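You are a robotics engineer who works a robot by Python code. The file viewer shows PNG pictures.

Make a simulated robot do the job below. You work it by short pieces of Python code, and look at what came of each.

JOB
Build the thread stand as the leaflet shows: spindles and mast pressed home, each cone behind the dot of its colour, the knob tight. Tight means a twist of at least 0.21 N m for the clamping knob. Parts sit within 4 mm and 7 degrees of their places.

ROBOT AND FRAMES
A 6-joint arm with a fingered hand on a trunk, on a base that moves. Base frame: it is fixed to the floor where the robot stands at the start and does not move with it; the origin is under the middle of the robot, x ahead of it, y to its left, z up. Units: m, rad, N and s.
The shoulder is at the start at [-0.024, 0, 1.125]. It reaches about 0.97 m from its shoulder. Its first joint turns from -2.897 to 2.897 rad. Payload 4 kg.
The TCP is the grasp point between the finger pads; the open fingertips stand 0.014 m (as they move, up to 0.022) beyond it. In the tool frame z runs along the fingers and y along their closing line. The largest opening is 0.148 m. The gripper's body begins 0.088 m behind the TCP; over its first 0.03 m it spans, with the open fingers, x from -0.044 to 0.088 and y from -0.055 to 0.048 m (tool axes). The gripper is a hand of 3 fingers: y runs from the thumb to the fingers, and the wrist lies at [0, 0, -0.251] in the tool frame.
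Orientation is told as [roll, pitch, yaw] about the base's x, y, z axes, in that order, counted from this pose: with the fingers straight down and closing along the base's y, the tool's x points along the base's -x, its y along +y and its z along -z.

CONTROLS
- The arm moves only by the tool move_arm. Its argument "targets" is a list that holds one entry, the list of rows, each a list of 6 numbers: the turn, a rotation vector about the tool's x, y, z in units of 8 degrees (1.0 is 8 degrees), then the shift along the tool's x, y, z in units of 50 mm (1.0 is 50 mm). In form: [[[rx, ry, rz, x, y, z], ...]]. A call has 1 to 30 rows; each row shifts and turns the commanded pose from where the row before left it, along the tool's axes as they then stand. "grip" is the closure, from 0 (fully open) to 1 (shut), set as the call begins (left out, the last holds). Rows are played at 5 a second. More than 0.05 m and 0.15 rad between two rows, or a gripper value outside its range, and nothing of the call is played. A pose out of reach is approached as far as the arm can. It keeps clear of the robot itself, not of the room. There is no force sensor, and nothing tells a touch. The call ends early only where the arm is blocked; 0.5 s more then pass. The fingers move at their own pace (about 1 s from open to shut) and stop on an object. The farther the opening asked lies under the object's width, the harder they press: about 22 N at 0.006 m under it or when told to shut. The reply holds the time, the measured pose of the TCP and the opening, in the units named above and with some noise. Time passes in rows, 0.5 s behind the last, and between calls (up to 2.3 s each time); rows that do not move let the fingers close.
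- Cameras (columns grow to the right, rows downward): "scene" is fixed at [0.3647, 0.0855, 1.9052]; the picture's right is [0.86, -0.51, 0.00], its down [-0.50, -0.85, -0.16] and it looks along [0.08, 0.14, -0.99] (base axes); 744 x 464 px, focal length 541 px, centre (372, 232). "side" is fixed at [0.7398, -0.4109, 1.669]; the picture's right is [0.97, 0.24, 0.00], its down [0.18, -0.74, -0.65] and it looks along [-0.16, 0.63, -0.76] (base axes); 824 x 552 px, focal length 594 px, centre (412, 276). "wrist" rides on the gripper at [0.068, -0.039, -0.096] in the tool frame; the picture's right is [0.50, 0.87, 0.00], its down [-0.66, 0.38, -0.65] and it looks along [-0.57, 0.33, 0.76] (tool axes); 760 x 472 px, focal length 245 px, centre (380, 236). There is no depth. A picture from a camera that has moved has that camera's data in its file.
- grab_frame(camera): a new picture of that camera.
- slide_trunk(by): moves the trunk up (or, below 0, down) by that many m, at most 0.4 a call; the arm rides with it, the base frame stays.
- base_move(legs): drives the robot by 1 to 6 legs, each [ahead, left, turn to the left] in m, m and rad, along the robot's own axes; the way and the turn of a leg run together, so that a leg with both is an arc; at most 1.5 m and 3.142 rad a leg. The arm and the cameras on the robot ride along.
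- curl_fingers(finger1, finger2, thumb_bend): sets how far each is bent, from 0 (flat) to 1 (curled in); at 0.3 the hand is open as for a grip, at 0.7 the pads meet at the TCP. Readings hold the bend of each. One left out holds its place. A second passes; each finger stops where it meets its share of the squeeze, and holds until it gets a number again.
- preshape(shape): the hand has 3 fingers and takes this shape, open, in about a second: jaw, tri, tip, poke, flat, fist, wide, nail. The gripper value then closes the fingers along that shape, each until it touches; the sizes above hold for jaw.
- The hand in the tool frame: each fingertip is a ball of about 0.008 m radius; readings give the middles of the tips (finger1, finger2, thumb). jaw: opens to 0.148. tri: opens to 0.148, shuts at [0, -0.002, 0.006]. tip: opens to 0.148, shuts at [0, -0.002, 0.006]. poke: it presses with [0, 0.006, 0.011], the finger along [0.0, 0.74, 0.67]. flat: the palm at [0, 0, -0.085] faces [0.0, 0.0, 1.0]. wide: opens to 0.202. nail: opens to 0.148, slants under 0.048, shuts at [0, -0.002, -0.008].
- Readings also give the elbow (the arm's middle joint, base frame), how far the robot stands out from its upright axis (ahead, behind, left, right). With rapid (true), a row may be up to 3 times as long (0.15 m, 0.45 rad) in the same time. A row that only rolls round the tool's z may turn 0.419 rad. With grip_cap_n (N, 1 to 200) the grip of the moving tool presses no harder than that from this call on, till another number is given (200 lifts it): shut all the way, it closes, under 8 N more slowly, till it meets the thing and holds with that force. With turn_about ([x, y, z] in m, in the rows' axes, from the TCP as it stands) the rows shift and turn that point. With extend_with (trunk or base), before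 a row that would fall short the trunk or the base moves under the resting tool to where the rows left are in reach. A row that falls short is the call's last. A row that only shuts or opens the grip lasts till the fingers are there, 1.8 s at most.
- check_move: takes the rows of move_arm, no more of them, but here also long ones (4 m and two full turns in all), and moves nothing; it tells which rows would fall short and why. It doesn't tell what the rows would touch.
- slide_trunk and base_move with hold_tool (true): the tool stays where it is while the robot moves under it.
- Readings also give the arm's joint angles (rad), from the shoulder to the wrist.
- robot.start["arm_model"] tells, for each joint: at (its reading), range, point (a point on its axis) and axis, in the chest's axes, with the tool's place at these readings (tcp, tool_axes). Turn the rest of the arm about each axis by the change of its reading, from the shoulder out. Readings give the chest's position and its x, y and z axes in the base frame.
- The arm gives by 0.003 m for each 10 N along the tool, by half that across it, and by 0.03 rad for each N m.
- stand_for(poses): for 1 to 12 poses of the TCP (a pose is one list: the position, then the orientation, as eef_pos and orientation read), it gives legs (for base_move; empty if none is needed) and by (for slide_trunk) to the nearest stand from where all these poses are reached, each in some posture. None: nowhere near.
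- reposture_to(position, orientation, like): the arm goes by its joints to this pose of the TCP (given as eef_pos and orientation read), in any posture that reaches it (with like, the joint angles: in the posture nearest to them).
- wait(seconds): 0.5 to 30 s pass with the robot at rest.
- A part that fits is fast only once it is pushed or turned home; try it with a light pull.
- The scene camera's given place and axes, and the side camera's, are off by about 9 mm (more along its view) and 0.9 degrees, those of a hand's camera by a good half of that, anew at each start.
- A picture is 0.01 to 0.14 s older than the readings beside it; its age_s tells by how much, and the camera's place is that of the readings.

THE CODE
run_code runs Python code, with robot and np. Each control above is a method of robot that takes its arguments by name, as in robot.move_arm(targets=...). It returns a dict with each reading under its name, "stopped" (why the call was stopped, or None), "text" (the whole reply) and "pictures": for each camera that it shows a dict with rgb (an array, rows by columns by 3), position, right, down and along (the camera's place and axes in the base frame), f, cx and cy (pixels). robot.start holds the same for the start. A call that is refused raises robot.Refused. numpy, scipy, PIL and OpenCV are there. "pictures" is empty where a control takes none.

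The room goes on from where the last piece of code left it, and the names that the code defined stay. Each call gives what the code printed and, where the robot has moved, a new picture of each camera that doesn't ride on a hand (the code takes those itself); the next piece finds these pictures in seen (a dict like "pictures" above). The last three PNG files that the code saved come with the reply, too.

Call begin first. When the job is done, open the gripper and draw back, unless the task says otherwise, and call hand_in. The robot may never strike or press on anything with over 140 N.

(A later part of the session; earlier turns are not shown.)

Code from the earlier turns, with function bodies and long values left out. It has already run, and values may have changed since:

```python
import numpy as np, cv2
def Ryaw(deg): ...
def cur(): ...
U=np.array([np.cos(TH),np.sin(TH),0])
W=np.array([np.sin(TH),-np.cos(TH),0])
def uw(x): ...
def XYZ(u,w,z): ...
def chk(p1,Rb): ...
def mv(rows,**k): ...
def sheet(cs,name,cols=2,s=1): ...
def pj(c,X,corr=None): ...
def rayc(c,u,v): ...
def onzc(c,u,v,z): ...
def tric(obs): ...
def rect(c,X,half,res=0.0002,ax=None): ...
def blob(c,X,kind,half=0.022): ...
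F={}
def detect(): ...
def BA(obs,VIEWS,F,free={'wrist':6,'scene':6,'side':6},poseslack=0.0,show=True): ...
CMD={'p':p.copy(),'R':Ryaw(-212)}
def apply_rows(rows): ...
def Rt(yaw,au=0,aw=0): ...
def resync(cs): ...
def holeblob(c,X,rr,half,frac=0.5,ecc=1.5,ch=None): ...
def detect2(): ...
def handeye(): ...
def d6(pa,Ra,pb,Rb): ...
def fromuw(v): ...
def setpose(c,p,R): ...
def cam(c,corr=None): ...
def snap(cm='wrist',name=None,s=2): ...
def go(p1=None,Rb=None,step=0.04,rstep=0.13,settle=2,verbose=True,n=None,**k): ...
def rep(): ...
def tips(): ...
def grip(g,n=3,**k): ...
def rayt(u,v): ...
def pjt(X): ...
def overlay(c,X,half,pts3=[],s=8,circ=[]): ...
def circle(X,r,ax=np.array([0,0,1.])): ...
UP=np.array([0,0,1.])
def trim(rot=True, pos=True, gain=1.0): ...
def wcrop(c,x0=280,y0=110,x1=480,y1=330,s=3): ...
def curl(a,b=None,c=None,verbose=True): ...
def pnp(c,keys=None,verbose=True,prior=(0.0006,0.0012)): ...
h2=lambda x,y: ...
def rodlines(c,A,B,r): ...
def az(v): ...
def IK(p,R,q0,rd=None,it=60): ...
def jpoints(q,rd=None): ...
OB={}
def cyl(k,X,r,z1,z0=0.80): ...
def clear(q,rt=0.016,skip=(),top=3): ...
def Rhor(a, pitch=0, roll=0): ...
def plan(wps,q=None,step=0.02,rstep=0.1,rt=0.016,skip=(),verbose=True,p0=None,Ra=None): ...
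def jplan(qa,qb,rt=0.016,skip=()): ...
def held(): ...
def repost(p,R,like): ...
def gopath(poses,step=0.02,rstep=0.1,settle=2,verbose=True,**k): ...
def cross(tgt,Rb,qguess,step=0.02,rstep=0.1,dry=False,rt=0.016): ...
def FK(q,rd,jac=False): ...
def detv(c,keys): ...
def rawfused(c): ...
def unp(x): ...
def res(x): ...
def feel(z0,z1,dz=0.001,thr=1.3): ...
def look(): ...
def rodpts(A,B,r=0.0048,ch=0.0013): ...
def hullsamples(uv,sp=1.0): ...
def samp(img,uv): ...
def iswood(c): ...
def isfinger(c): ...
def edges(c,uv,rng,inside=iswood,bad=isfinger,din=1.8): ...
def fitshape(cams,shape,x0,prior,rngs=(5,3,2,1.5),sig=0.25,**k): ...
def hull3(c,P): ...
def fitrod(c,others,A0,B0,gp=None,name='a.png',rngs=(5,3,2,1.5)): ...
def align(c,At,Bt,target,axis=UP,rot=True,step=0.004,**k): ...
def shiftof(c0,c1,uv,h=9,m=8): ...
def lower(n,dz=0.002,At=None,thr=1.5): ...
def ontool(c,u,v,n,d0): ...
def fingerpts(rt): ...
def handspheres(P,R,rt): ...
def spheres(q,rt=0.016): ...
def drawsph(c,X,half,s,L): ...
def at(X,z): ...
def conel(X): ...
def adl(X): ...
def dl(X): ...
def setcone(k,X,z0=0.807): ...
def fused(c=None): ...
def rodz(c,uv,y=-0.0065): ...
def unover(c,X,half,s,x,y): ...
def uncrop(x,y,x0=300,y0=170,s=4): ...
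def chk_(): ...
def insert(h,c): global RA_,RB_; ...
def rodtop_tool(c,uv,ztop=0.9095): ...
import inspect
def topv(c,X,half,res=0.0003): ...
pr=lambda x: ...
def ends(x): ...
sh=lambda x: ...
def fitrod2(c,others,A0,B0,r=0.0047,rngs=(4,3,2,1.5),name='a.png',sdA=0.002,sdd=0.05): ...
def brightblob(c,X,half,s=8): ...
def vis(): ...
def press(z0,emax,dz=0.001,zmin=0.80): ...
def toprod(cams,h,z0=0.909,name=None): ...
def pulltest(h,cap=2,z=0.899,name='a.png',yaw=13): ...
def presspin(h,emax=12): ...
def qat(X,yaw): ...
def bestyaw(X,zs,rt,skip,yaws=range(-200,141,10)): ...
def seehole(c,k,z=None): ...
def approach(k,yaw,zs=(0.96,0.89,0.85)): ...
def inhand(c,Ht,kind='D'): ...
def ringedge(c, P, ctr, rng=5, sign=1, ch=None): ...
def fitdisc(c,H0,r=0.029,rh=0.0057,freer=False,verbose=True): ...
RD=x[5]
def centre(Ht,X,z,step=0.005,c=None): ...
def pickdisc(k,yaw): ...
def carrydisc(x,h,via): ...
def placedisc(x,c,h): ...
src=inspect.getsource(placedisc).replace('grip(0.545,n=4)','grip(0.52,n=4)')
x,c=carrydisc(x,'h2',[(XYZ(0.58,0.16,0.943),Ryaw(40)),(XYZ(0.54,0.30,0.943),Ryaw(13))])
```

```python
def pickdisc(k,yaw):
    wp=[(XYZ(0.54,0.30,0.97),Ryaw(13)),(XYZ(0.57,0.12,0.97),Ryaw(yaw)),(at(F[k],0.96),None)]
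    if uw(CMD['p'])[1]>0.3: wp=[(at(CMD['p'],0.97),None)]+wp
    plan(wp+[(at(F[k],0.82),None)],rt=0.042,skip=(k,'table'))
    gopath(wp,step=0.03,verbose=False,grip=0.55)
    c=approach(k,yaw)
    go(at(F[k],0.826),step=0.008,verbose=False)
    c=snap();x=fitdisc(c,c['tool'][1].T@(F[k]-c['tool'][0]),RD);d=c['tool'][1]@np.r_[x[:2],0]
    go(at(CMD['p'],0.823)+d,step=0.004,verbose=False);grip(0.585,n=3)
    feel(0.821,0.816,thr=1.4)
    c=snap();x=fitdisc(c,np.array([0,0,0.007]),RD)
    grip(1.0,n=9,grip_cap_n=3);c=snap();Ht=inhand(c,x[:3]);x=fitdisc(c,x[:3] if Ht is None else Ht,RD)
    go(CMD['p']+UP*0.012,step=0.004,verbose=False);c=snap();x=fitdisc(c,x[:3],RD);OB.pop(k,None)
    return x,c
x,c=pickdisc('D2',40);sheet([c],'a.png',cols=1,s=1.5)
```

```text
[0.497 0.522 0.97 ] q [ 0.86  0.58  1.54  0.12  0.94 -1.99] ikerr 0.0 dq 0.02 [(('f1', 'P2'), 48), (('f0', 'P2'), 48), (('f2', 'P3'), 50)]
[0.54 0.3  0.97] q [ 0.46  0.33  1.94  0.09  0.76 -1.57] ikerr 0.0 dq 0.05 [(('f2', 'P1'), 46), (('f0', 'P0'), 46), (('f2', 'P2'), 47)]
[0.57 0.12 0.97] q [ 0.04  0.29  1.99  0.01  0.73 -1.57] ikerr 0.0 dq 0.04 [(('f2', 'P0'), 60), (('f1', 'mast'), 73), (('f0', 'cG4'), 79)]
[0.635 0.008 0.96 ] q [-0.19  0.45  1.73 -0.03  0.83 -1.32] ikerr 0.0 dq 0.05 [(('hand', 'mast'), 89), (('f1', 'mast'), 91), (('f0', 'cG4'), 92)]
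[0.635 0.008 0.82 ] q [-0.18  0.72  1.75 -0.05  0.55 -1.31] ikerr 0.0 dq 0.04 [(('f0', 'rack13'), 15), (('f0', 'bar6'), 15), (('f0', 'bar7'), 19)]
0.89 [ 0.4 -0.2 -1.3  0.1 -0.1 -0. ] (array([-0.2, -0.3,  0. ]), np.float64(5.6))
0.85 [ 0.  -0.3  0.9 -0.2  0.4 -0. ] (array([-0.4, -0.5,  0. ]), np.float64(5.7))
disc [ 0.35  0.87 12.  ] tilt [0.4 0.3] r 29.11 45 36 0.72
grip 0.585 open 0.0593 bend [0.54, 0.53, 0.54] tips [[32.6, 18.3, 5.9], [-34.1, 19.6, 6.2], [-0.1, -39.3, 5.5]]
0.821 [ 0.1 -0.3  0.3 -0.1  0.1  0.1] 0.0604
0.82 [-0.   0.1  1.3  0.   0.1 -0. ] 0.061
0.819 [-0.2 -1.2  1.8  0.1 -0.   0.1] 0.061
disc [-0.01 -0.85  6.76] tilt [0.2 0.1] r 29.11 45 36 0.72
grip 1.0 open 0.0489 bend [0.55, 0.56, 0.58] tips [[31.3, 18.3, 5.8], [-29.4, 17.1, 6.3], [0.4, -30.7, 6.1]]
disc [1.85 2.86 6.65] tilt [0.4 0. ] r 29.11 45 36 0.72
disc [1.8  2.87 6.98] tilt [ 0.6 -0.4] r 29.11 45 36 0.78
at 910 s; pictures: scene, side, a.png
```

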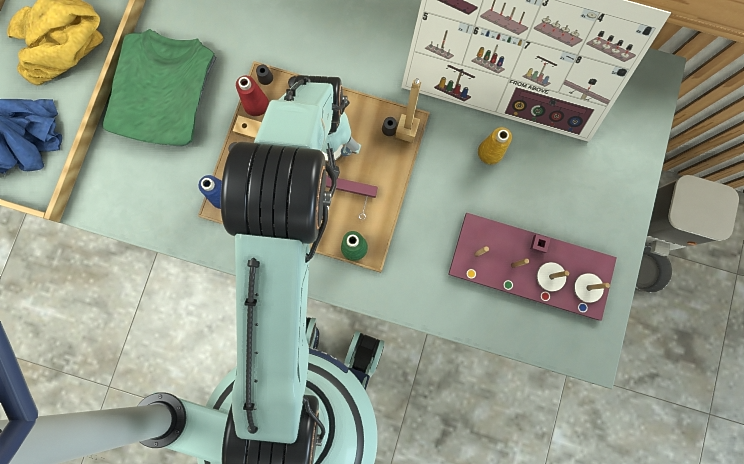

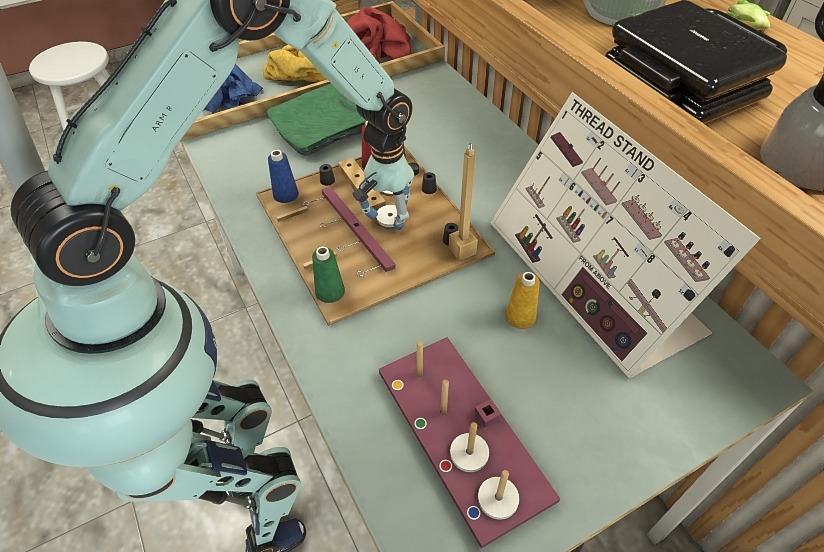

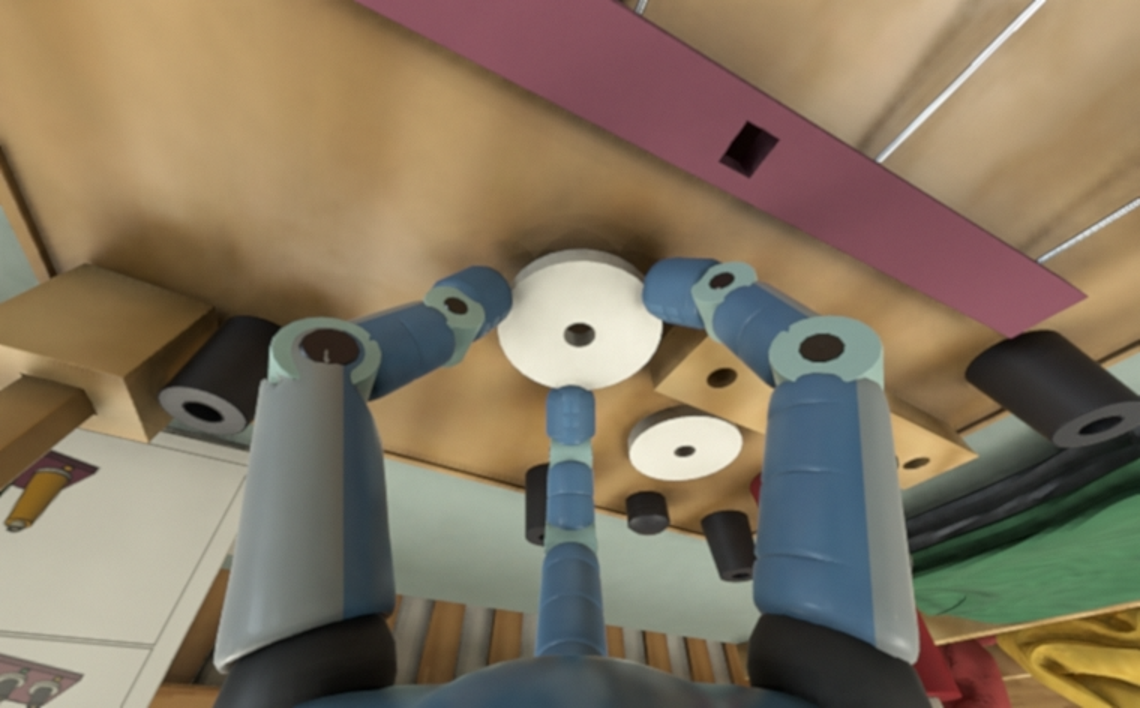

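```python
x,c=carrydisc(x,'h1',[(XYZ(0.57,0.14,0.943),Ryaw(30)),(XYZ(0.54,0.28,0.943),Ryaw(13))])
assert x[2]<0.0095
placedisc(x,c,'h1')
```

```text
disc [1.5  3.01 7.46] tilt [0.  0.1] r 29.11 37 36 1.1
at [0.4999 0.4379 0.9431] err [-0.7 -0.6  0.1] [ 0.06 -0.17 -0.21] open 0.048
disc [1.53 3.17 8.15] tilt [-0.3 -0.6] r 29.11 45 36 0.65
z 0.932 off [ 0.99 -0.13] err [ 1.  -0.5  1.1  0.  -0.1 -0.2]
disc [1.5  3.16 8.13] tilt [-0.2 -0.6] r 29.11 45 36 0.73
z 0.9278 off [-0.12  0.33] err [ 0.8 -0.1  0.9  0.  -0.1 -0.2]
z 0.924 off [-0.2   0.25] err [ 0.6  0.1  0.4  0.  -0.1 -0.2]
z 0.9214 off [-0.37 -0.59] err [ 0.3 -0.5  0.8  0.  -0.1 -0.2]
z 0.9171 off [-0.13  0.34] err [ 0.1 -0.1  0.9  0.  -0.1 -0.2]
z 0.9113 off [0.04 0.3 ] err [ 0.2  0.2  1.2  0.  -0.2 -0.2]
z 0.8895 off [ 0.61 -0.65] err [ 0.8 -0.5  0.7  0.  -0.1 -0.2]
z 0.8649 off [-0.35 -0.06] err [ 0.4 -0.5  0.6  0.  -0.1 -0.2]
z 0.8424 off [-0.31 -0.04] err [ 0.1 -0.6  1.   0.1 -0.2 -0.2]
z 0.8328 off [-0.18  0.09] err [-0.  -0.5  1.3  0.  -0.1 -0.2]
disc [1.83 2.81 7.24] tilt [-0.2 -0.1] r 29.11 45 28 0.66
grip 0.52 open 0.0704 bend [0.5, 0.51, 0.51] tips [[37.4, 21.7, 6.0], [-37.8, 22.1, 6.6], [0.8, -42.8, 6.1]]
at [0.4996 0.4412 0.951 ] err [-0.7 -1.4  1. ] [ 0.01 -0.21 -0.21] open 0.0704
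at 932 s; pictures: scene, side, b.png
```

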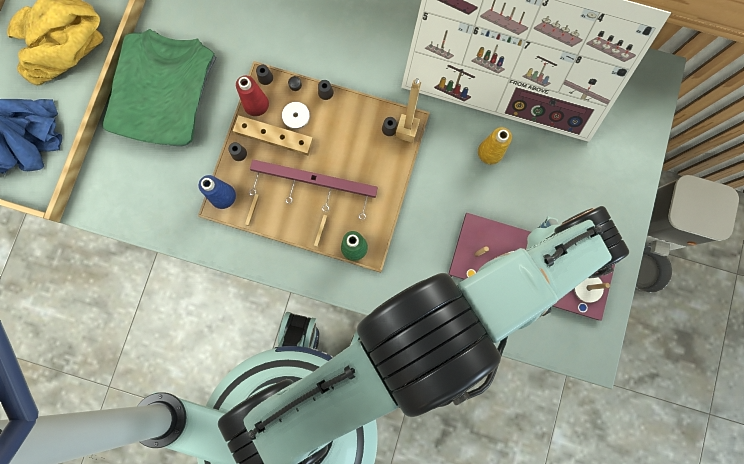

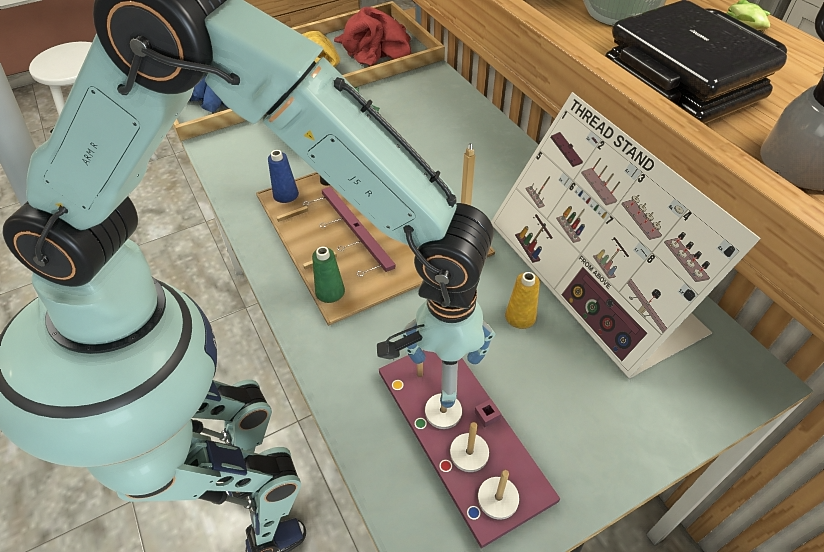

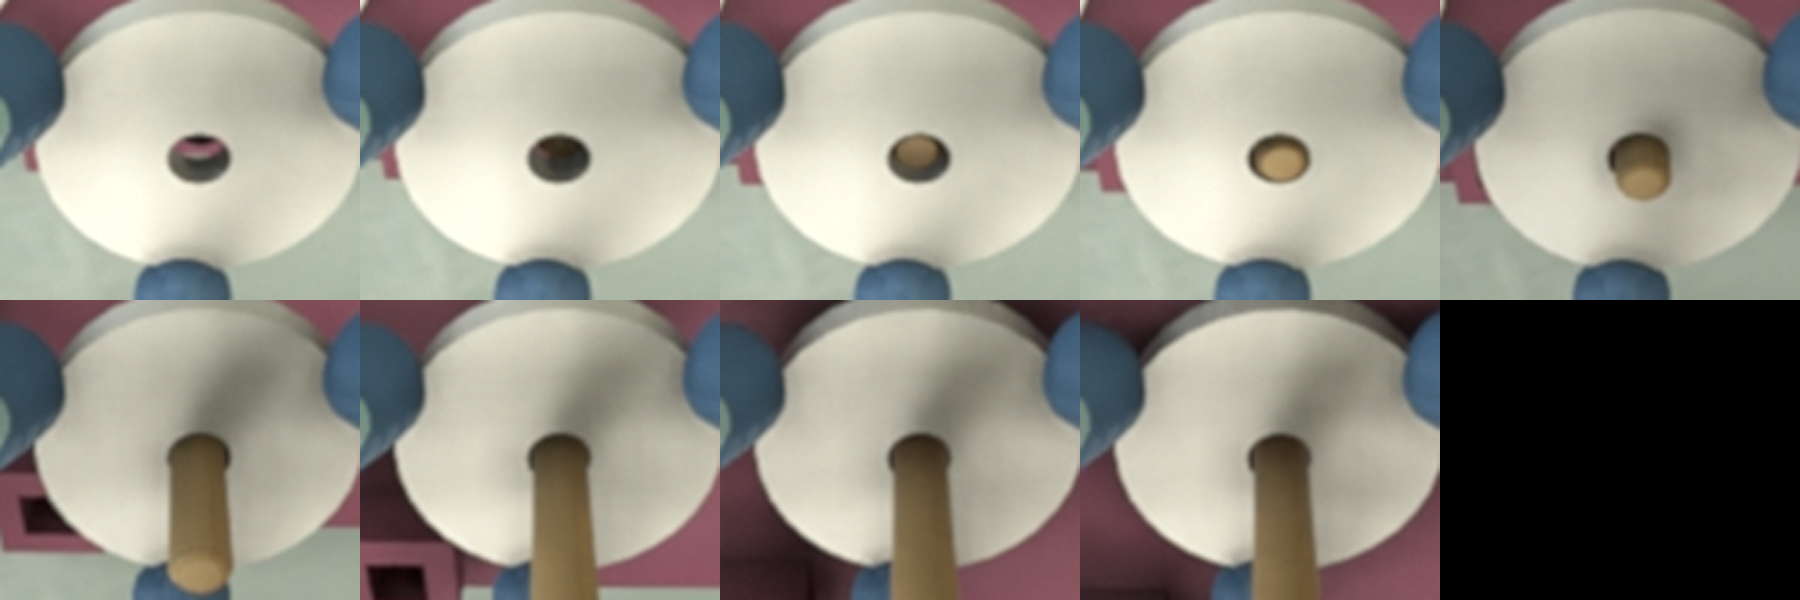

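```python
x,c=pickdisc('D1',10);sheet([c],'a.png',cols=1,s=1.5)
```

```text
[0.5   0.443 0.97 ] q [ 0.76  0.45  1.76  0.12  0.84 -1.89] ikerr 0.0 dq 0.02 [(('f0', 'P1'), 47), (('f1', 'P1'), 49), (('f2', 'P2'), 50)]
[0.54 0.3  0.97] q [ 0.46  0.33  1.94  0.09  0.76 -1.57] ikerr 0.0 dq 0.04 [(('f0', 'P0'), 46), (('f2', 'P1'), 47), (('f2', 'P0'), 47)]
[0.57 0.12 0.97] q [ 0.04  0.29  1.99  0.01  0.73 -1.05] ikerr 0.0 dq 0.05 [(('f2', 'P0'), 60), (('f1', 'mast'), 66), (('f0', 'cG4'), 88)]
[ 0.684 -0.086  0.96 ] q [-0.33  0.62  1.42 -0.05  0.97 -0.64] ikerr 0.0 dq 0.07 [(('f0', 'cR9'), 50), (('f0', 'cR4'), 52), (('f0', 'cR3'), 68)]
[ 0.684 -0.086  0.82 ] q [-0.32  0.85  1.44 -0.06  0.73 -0.63] ikerr 0.0 dq 0.03 [(('f2', 'rack13'), 5), (('f2', 'rack12'), 7), (('f1', 'knob'), 8)]
0.89 [ 0.3 -0.3  0.2  0.2 -0.5  0.1] (array([-0.6,  0.1,  0. ]), np.float64(5.6))
0.85 [-0.3  0.3  0.6 -0.  -0.1 -0.2] (array([-0.4,  0.2,  0. ]), np.float64(5.7))
disc [-0.06 -0.25 11.76] tilt [-0.3  0.4] r 29.11 45 36 0.69
grip 0.585 open 0.0596 bend [0.53, 0.53, 0.54] tips [[34.5, 18.9, 6.6], [-34.8, 20.1, 5.5], [-0.4, -38.9, 6.3]]
0.821 [ 1.2 -1.1  1.3  0.1  0.1 -0.1] 0.0607
0.82 [ 1.  -0.9  1.4  0.   0.1 -0.1] 0.0609
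disc [ 0.11 -0.78  6.95] tilt [-0.2  0.2] r 29.11 45 36 0.66
grip 1.0 open 0.051 bend [0.56, 0.56, 0.57] tips [[29.1, 17.4, 6.0], [-30.2, 16.8, 6.1], [0.6, -32.1, 5.0]]
disc [-0.66  1.7   6.84] tilt [-0.2 -0.1] r 29.11 45 36 0.65
disc [-0.83  1.91  7.08] tilt [-0.1 -1. ] r 29.11 45 36 0.67
at 948 s; pictures: scene, side, a.png
```

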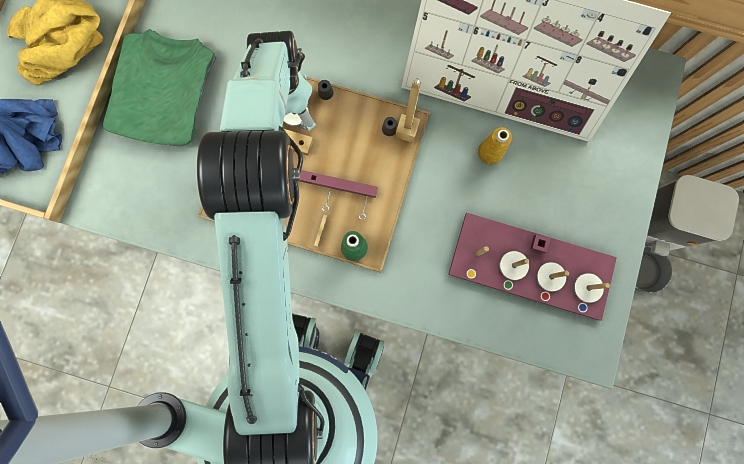

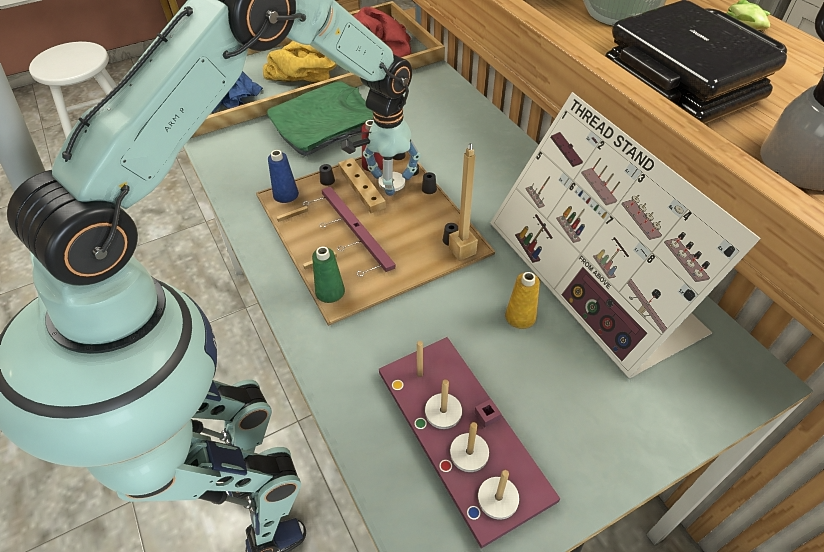

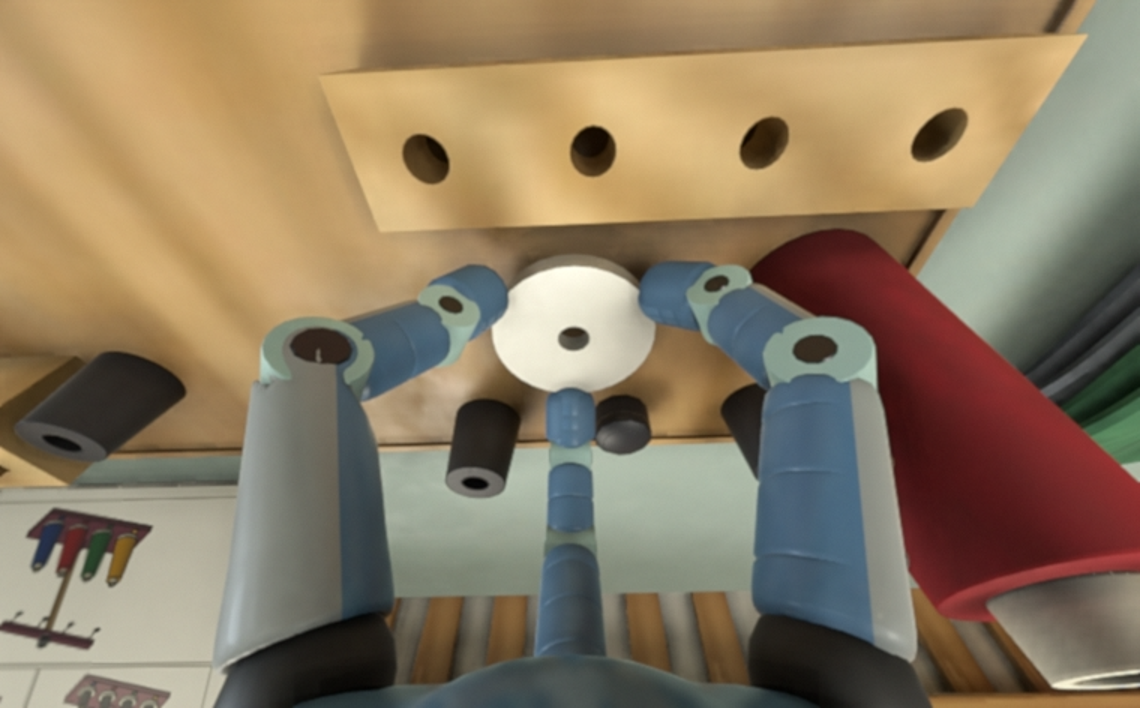

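```python
wp=[(at(CMD['p'],0.855),None),(XYZ(0.62,0.02,0.855),Ryaw(13)),(XYZ(0.56,0.16,0.86),None),(XYZ(0.53,0.27,0.943),None),(at(F['h0'],0.943),None)]
plan(wp,rt=0.037)
gopath(wp[:3],step=0.018,verbose=False);x=fitdisc(snap(),x[:3],RD)
assert x[2]<0.0088
gopath(wp[3:],step=0.018);c,e=vis();x=fitdisc(c,x[:3],RD)
assert x[2]<0.0098
placedisc(x,c,'h0')
```

```text
[ 0.684 -0.085  0.855] q [-0.33  0.79  1.45 -0.06  0.78 -0.63] ikerr 0.0 dq 0.02 [(('f0', 'cR3'), 15), (('f2', 'rack12'), 15), (('f2', 'rack13'), 15)]
[0.62  0.02  0.855] q [-0.17  0.61  1.82 -0.04  0.58 -0.86] ikerr 0.0 dq 0.06 [(('f0', 'rack9'), 15), (('f0', 'rack10'), 15), (('f0', 'rack11'), 15)]
[0.56 0.16 0.86] q [ 0.13  0.51  2.05  0.04  0.46 -1.22] ikerr 0.0 dq 0.05 [(('f2', 'bar11'), 23), (('f2', 'bar12'), 23), (('f0', 'bar9'), 23)]
[0.53  0.27  0.943] q [ 0.4   0.33  2.03  0.09  0.66 -1.52] ikerr 0.0 dq 0.04 [(('f0', 'bar13'), 43), (('f0', 'bar12'), 50), (('f0', 'cG4'), 50)]
[0.502 0.361 0.943] q [ 0.62  0.38  1.96  0.12  0.69 -1.76] ikerr 0.0 dq 0.05 [(('f2', 'P0'), 19), (('f1', 'P0'), 34), (('f0', 'P0'), 34)]
disc [-1.11  2.09  7.74] tilt [ 0.6 -0.2] r 29.11 45 36 0.58
at [0.5017 0.3592 0.9426] err [-0.  -1.4 -0.4] [ 0.07  0.08 -0.02] open 0.0496
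disc [-1.25  2.01  7.79] tilt [-0.1  0.2] r 29.11 45 36 0.68
z 0.9308 off [-1.09  0.3 ] err [-0.6 -0.4 -0.5 -0.1  0.2  0. ]
disc [-1.23  2.02  7.79] tilt [-0.1  0.1] r 29.11 45 36 0.68
z 0.9279 off [ 0.14 -0.21] err [-0.4 -0.6 -0.6 -0.1  0.1  0. ]
z 0.925 off [ 0.45 -0.15] err [ 0.  -0.8 -0.1 -0.1  0.1  0. ]
z 0.9206 off [-0.3   0.29] err [-0.3 -0.5 -0.5 -0.1  0.1  0. ]
z 0.9174 off [ 0.27 -0.4 ] err [-0.  -0.9 -0.1 -0.   0.1  0. ]
z 0.9112 off [-0.26  0.76] err [-0.3 -0.1  0.1 -0.   0.1 -0. ]
z 0.8903 off [ 0.31 -0.05] err [ 0.  -0.2  0.4 -0.   0.1  0. ]
z 0.8646 off [-0.16 -0.66] err [-0.1 -0.8  0.  -0.1  0.1  0. ]
z 0.8418 off [0.4  0.16] err [ 0.3 -0.7 -0.2  0.   0.1 -0. ]
z 0.8328 off [0.36 0.21] err [ 0.6 -0.5  0.1 -0.   0.1 -0. ]
disc [-0.93  1.75  7.21] tilt [ 0.1 -0.1] r 29.11 45 28 0.69
grip 0.52 open 0.0702 bend [0.51, 0.51, 0.51] tips [[37.6, 22.1, 5.9], [-37.8, 21.8, 5.9], [0.3, -43.4, 6.1]]
at [0.4992 0.3612 0.9501] err [-0.2 -1.1  0.1] [-0.06  0.14 -0.1 ] open 0.0702
at 969 s; pictures: scene, side, b.png
```

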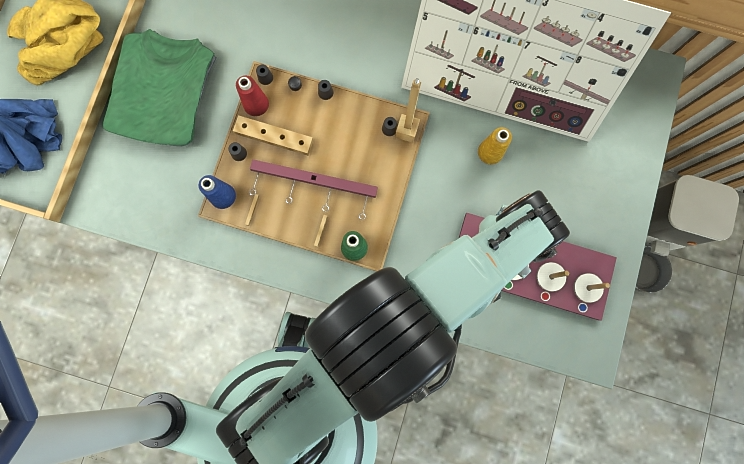

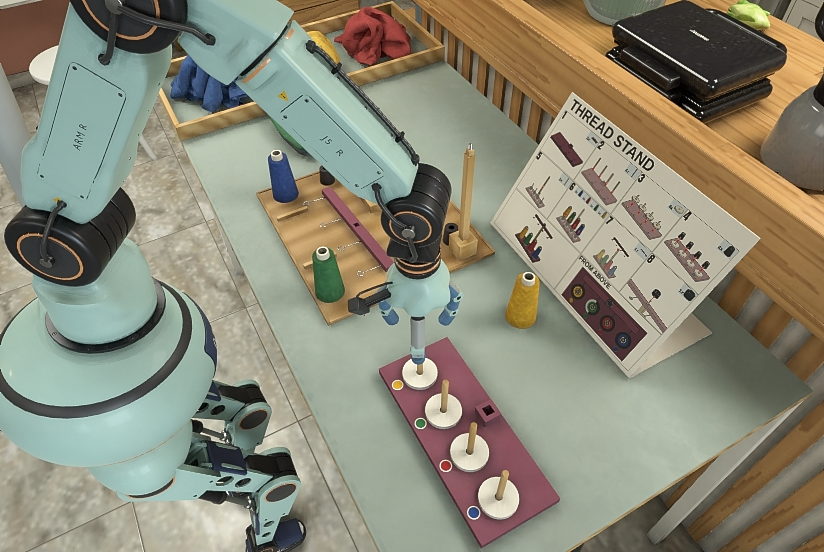

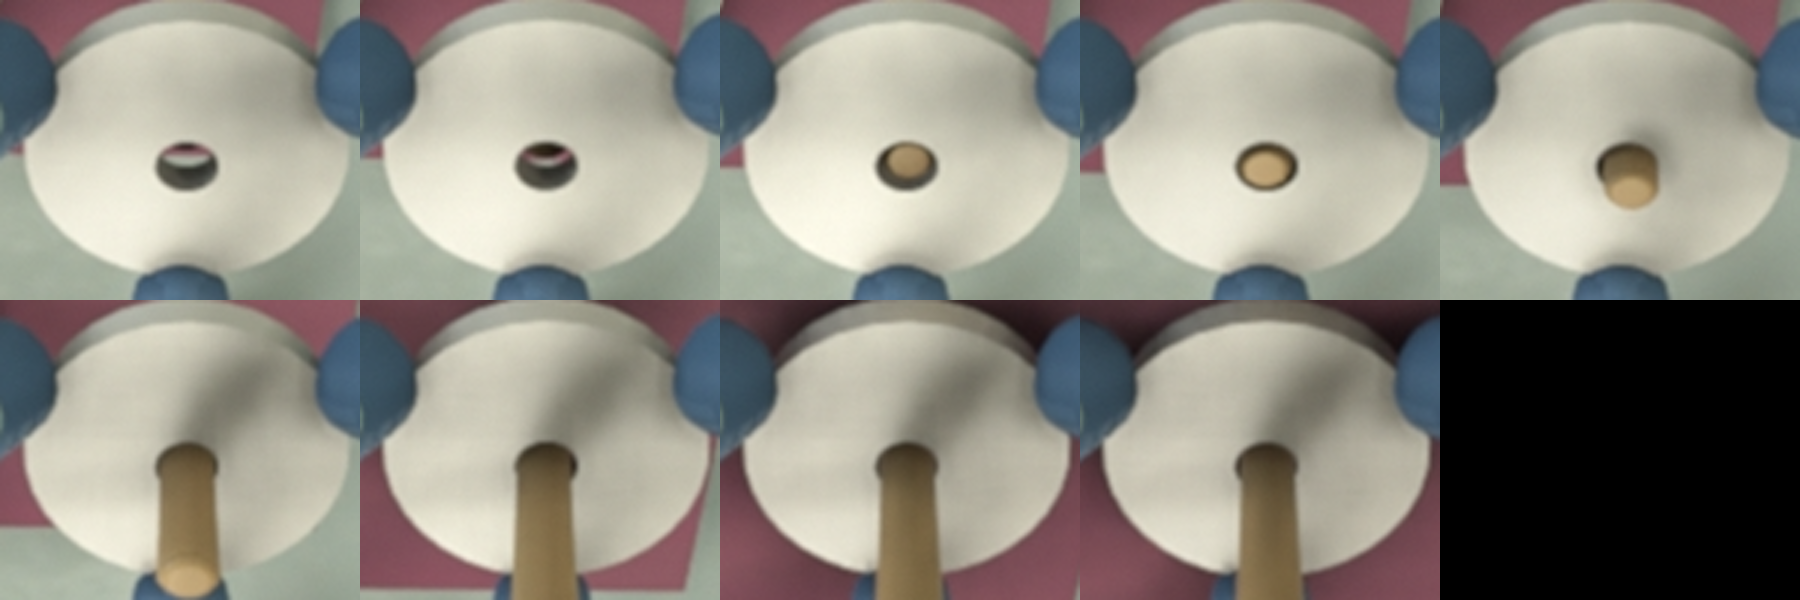

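```python
MV=[]
wp=[(at(CMD['p'],0.97),None),(XYZ(0.60,0.30,1.0),Ryaw(50)),(XYZ(0.58,0.16,1.02),Ryaw(13)),(XYZ(0.60,0.14,0.90),Ryaw(13)),(XYZ(0.68,0.03,0.92),Ryaw(-60)),(XYZ(0.68,0.02,1.03),Ryaw(-60))]
plan(wp,rt=0.044)
go(*wp[0],verbose=False)
for w_ in wp[1:]:
    go(*w_,step=0.025,settle=3,verbose=False);MV.append(snap())
cS=snap('scene');cD=snap('side')
sheet(MV,'a.png',cols=3)
```

```text
[0.499 0.362 0.97 ] q [ 0.63  0.33  1.95  0.11  0.75 -1.76] ikerr 0.0 dq 0.03 [(('f1', 'P0'), 49), (('f0', 'P0'), 51), (('f2', 'P1'), 51)]
[0.6 0.3 1. ] q [ 0.41  0.4   1.71  0.07  0.92 -2.15] ikerr 0.0 dq 0.06 [(('f2', 'P0'), 57), (('f0', 'P0'), 63), (('f2', 'P1'), 63)]
[0.58 0.16 1.02] q [ 0.13  0.23  1.9   0.02  0.88 -1.2 ] ikerr 0.0 dq 0.12 [(('f1', 'mast'), 49), (('hand', 'mast'), 92), (('f2', 'P0'), 123)]
[0.6  0.14 0.9 ] q [ 0.08  0.48  1.91  0.02  0.62 -1.15] ikerr 0.0 dq 0.04 [(('f1', 'mast'), 34), (('f1', 'mastblock'), 54), (('hand', 'mast'), 60)]
[0.68 0.03 0.92] q [-0.13  0.61  1.58 -0.02  0.83  0.37] ikerr 0.0 dq 0.12 [(('f1', 'mast'), 22), (('hand', 'mast'), 48), (('f1', 'mastblock'), 52)]
[0.68 0.02 1.03] q [-0.15  0.46  1.48 -0.02  1.06  0.39] ikerr 0.0 dq 0.04 [(('f1', 'mast'), 54), (('hand', 'mast'), 81), (('f1', 'A3'), 88)]
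at 979 s; pictures: scene, side
```

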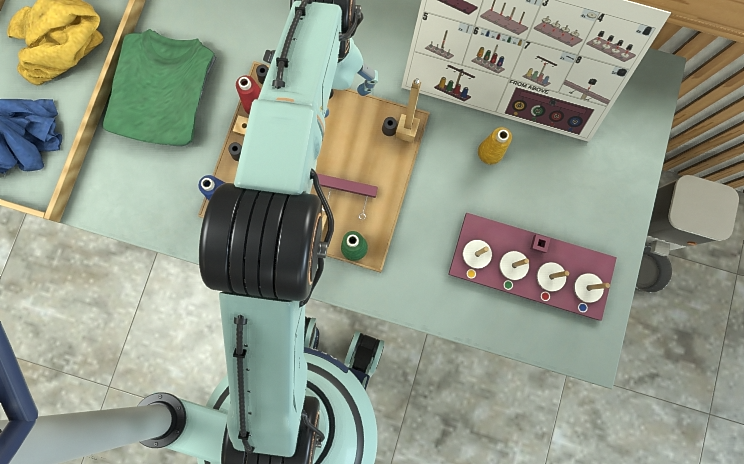

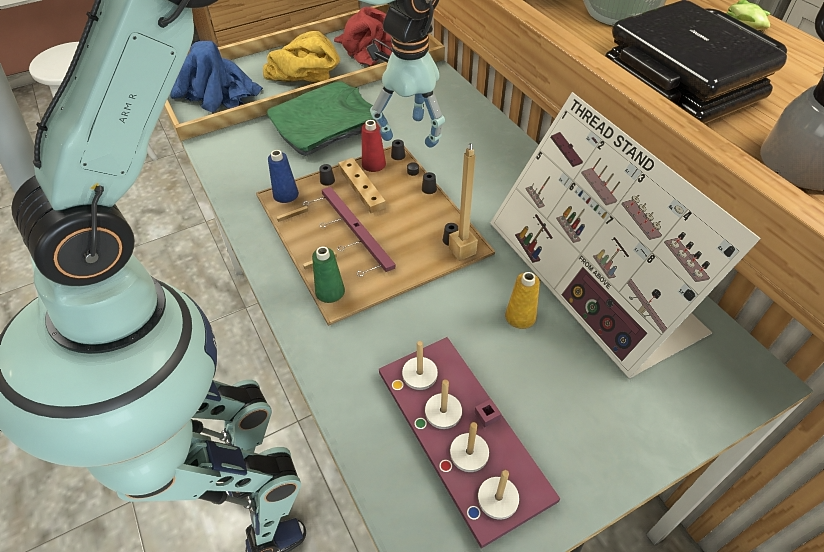

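```python
sheet(MV[:4],'a.png',cols=2)
sheet([MV[4],overlay(cD,XYZ(0.712,0.16,0.95),78,[],s=3),overlay(cS,XYZ(0.712,0.16,0.95),47,[],s=5)],'b.png',cols=2)
```

```text
at 979 s; pictures: a.png, b.png
```

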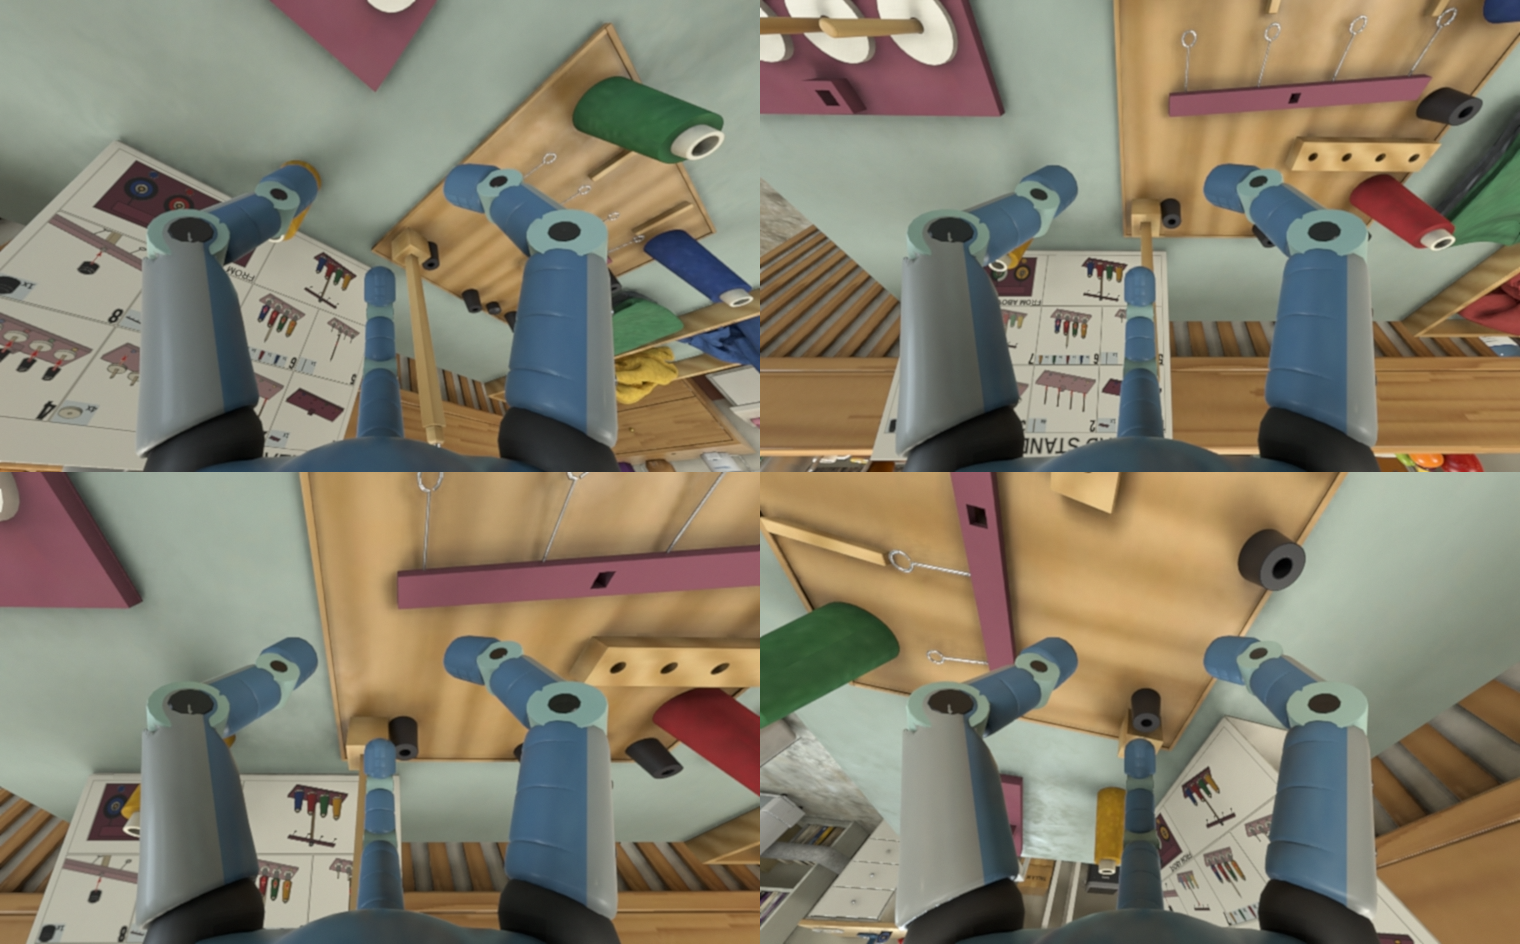

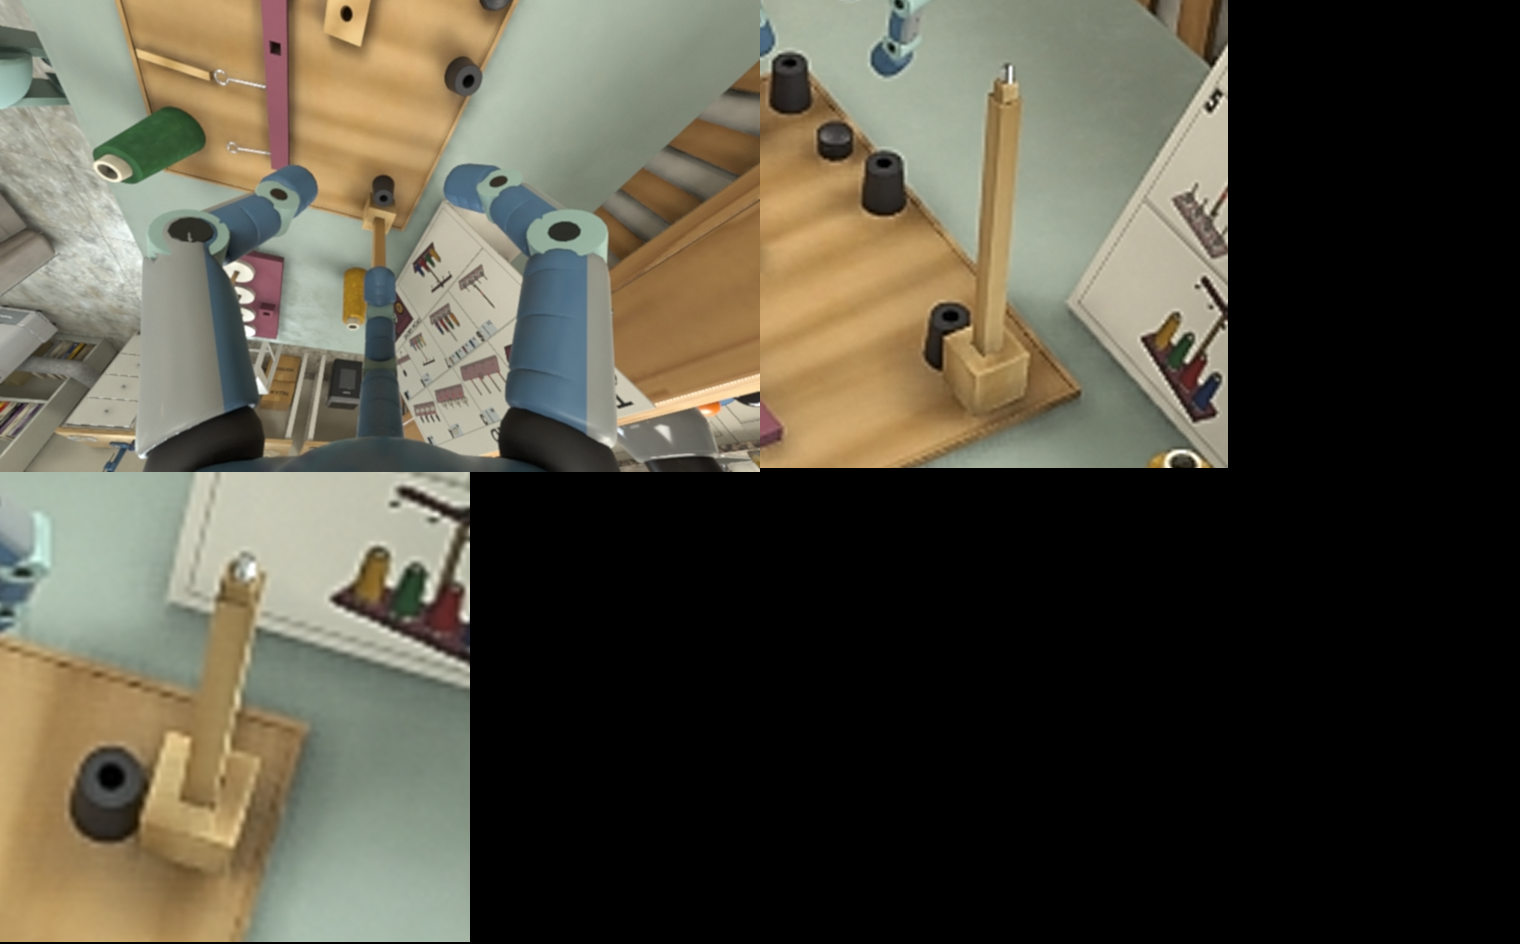

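```python
XM=XYZ(0.712,0.16,0.95)
sd_=lambda x,y:(cD,*unover(cD,XM,78,3,x-760,y)) 
sc_=lambda x,y:(cS,*unover(cS,XM,47,5,x,y-472))
```

```text
at 979 s; pictures: none, as the robot has not moved
```

```python
for nm,a,b in (('stud',(1008,67),(245,565)),('blk -u+w',(976,374),(228,841)),('blk +u+w',(1028,352),(259,761)),('blk -u-w',(944,338),(144,815))):
    X,e=tric([sd_(*a),sc_(*b)]);print(nm,uw(X),e)
def boxl(C,a,b,z0,z1,ang):
    e1=U*np.cos(ang)+W*np.sin(ang);e2=-U*np.sin(ang)+W*np.cos(ang)
    P=np.array([at(C,0)+s*a/2*e1+t*b/2*e2 for s,t in((1,1),(1,-1),(-1,-1),(-1,1),(1,1))])
    return [P+UP*z0,P+UP*z1]+[np.array([p_+UP*z0,p_+UP*z1]) for p_ in P[:4]]
C=XYZ(0.714,0.158,0);ang=0.05
mod=lambda:boxl(C,0.016,0.016,0.847,1.05,ang)+boxl(C,0.01,0.01,1.05,1.063,ang)+boxl(C,0.036,0.036,0.807,0.847,ang)+[circle(at(C,1.076),0.003)]
sheet([overlay(MV[0],at(C,0.97),110,mod(),s=4),overlay(cD,at(C,0.95),73,mod(),s=6)],'a.png')
```

```text
stud [0.7166 0.1525 1.0667] [0.96 0.96]
blk -u+w [0.6989 0.1693 0.8447] [0.07 0.07]
blk +u+w [0.735  0.1726 0.8487] [0.69 0.69]
blk -u-w [0.6985 0.1327 0.8458] [1.14 1.14]
at 979 s; pictures: a.png
```

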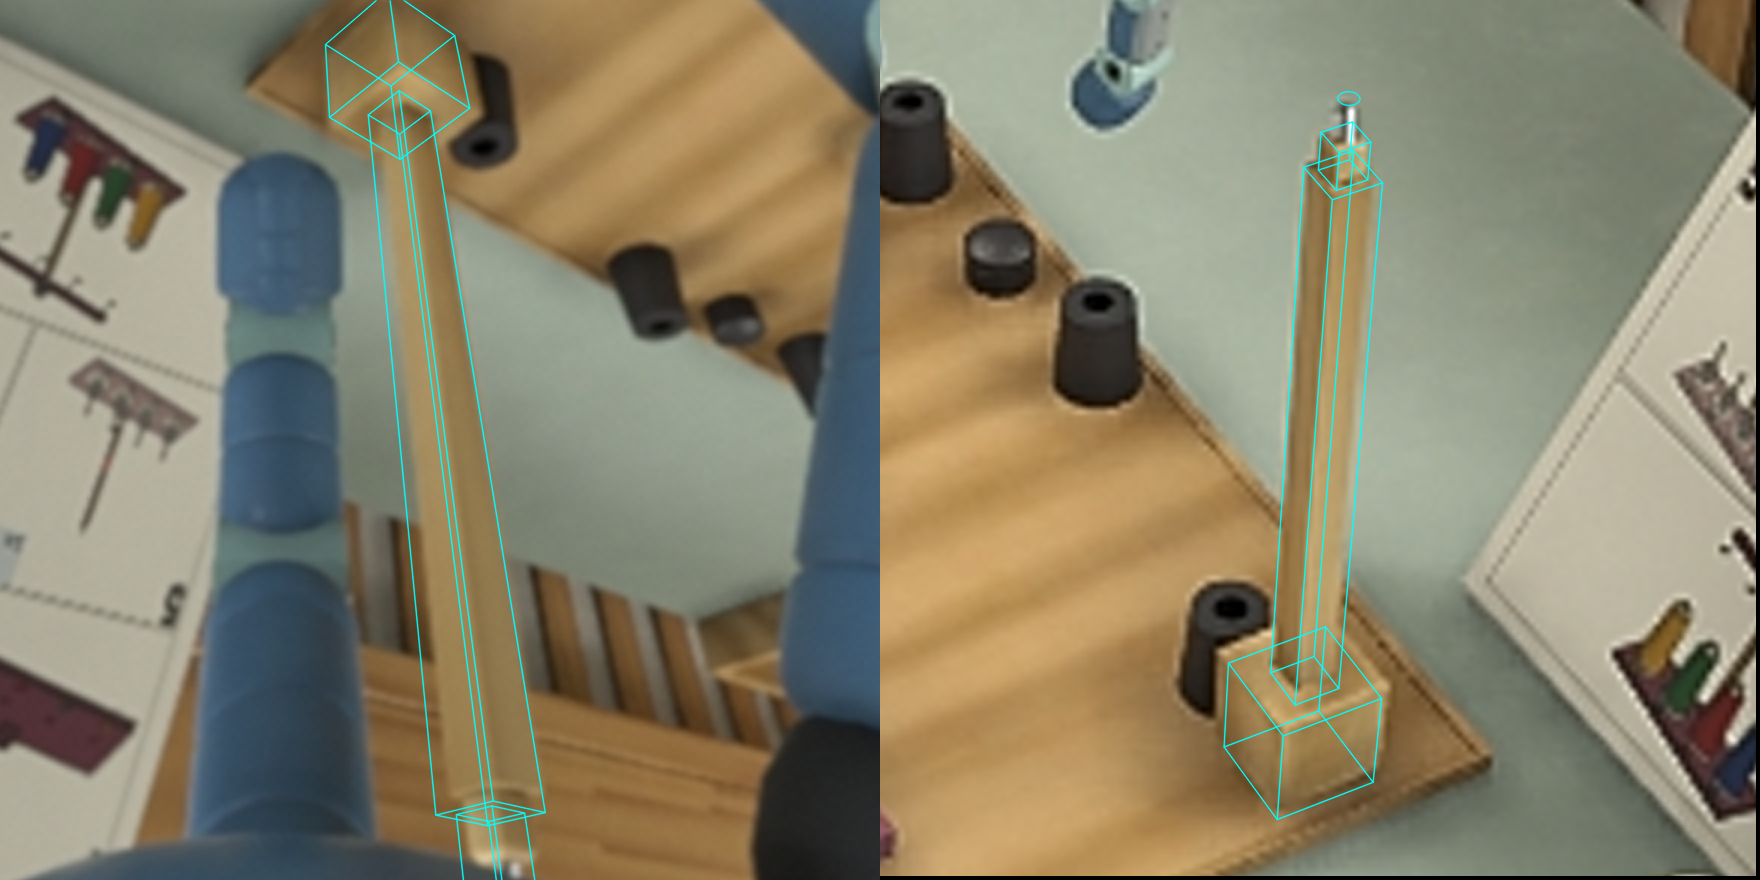

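```python
F['M']=XYZ(0.7165,0.152,1.067)
cyl('mast',F['M'],0.0095,1.07);OB.pop('mastblock',None)
for i,(a,b) in enumerate([(-1,-1),(-1,0),(-1,1),(0,-1),(0,1),(1,-1),(1,0),(1,1),(0,0)]): cyl('mblk%d'%i,XYZ(0.7167+a*0.013,0.152+b*0.013,0),0.0075,0.848)
for k in ('A1','A2','A4'): print(k,bestyaw(F[k],[0.828,0.85,0.9,0.96],0.028,(k,))[:8])
wp=[(at(F['A2'],0.98),Ryaw(-17))];plan(wp,rt=0.028)
```

```text
A1 [(17, 130, ('f0', 'knob')), (17, -110, ('f1', 'knob')), (12, 140, ('f0', 'knob')), (12, -100, ('f1', 'knob')), (11, 120, ('f0', 'cR1')), (11, -120, ('f1', 'cR1')), (8, 0, ('cam', 'cR9')), (6, 30, ('f0', 'cR1'))]
A2 [(34, 50, ('f1', 'knob')), (34, 40, ('f0', 'knob')), (34, -70, ('f0', 'knob')), (34, -80, ('f2', 'knob')), (34, -190, ('f2', 'knob')), (28, 30, ('f0', 'knob')), (28, -90, ('f2', 'knob')), (27, 60, ('f1', 'knob'))]
A4 [(10, 60, ('f2', 'bar0')), (10, -60, ('f1', 'bar0')), (9, 80, ('f2', 'rack3')), (9, -40, ('f1', 'rack3')), (8, 70, ('f0', 'cB2')), (8, -50, ('f2', 'cB2')), (5, 90, ('f2', 'rack3')), (5, 50, ('f2', 'bar0'))]
[ 0.752 -0.04   0.98 ] q [-0.23  0.75  1.11 -0.03  1.15 -0.29] ikerr 0.0 dq 0.09 [(('f1', 'mast'), 69), (('hand', 'mast'), 112), (('f0', 'cR4'), 118)]
at 979 s; pictures: none, as the robot has not moved
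```

```python
k='A2';yaw=40
wp=[(XYZ(0.70,-0.02,1.0),Ryaw(0)),(at(F[k],0.96),Ryaw(yaw)),(at(F[k],0.828),None)];plan(wp,rt=0.028,skip=(k,'table'))
gopath(wp[:2],step=0.025,grip=0.72)
c=approach(k,yaw,zs=(0.95,0.90,0.865));b=seehole(c,k)
go(at(F[k],0.828),step=0.008);ca=snap();p,R=ca['tool'];print(np.round(R.T@(seehole(ca,k)[0]-p)*1000,1),held())
X=seehole(ca,k)[0]
sheet([overlay(ca,X-UP*0.018,55,[circle(X,0.0057),circle(X,0.012),circle(at(X,0.807),0.016)],s=8)],'a.png',cols=1)
```

```text
[ 0.7  -0.02  1.  ] q [-0.22  0.56  1.39 -0.03  1.05 -0.59] ikerr 0.0 dq 0.1 [(('f1', 'mast'), 66), (('hand', 'mast'), 112), (('f2', 'mast'), 121)]
[ 0.752 -0.04   0.96 ] q [-0.23  0.77  1.13 -0.03  1.11 -1.28] ikerr 0.0 dq 0.1 [(('f0', 'cR4'), 109), (('f0', 'cR9'), 111), (('f2', 'mast'), 112)]
[ 0.752 -0.04   0.828] q [-0.22  0.96  1.16 -0.04  0.9  -1.28] ikerr 0.0 dq 0.04 [(('f0', 'knob'), 34), (('f1', 'knob'), 40), (('f0', 'rack11'), 65)]
at [ 0.7526 -0.0402  0.9606] err [ 0.1 -0.4  0.6] [ 0.04  0.28 -0.17] open 0.0404
0.9 [-0.   0.3 -0.2 -0.   0.2 -0.2] (array([-0.7, -0.1, -0. ]), np.float64(5.8))
0.865 [-0.4 -0.   0.5 -0.1 -0.3  0.2] (array([-0.9, -0.4, -0. ]), np.float64(5.8))
at [ 0.753  -0.0398  0.8291] err [ 0.6 -0.   1.1] [-0.08 -0.03  0.13] open 0.0404
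[  0.8   0.2 -13.8] (0.0404, [[25.1, 13.9, 6.3], [-25.8, 15.6, 6.5], [-0.2, -28.9, 6.0]])
at 988 s; pictures: scene, side, a.png
```

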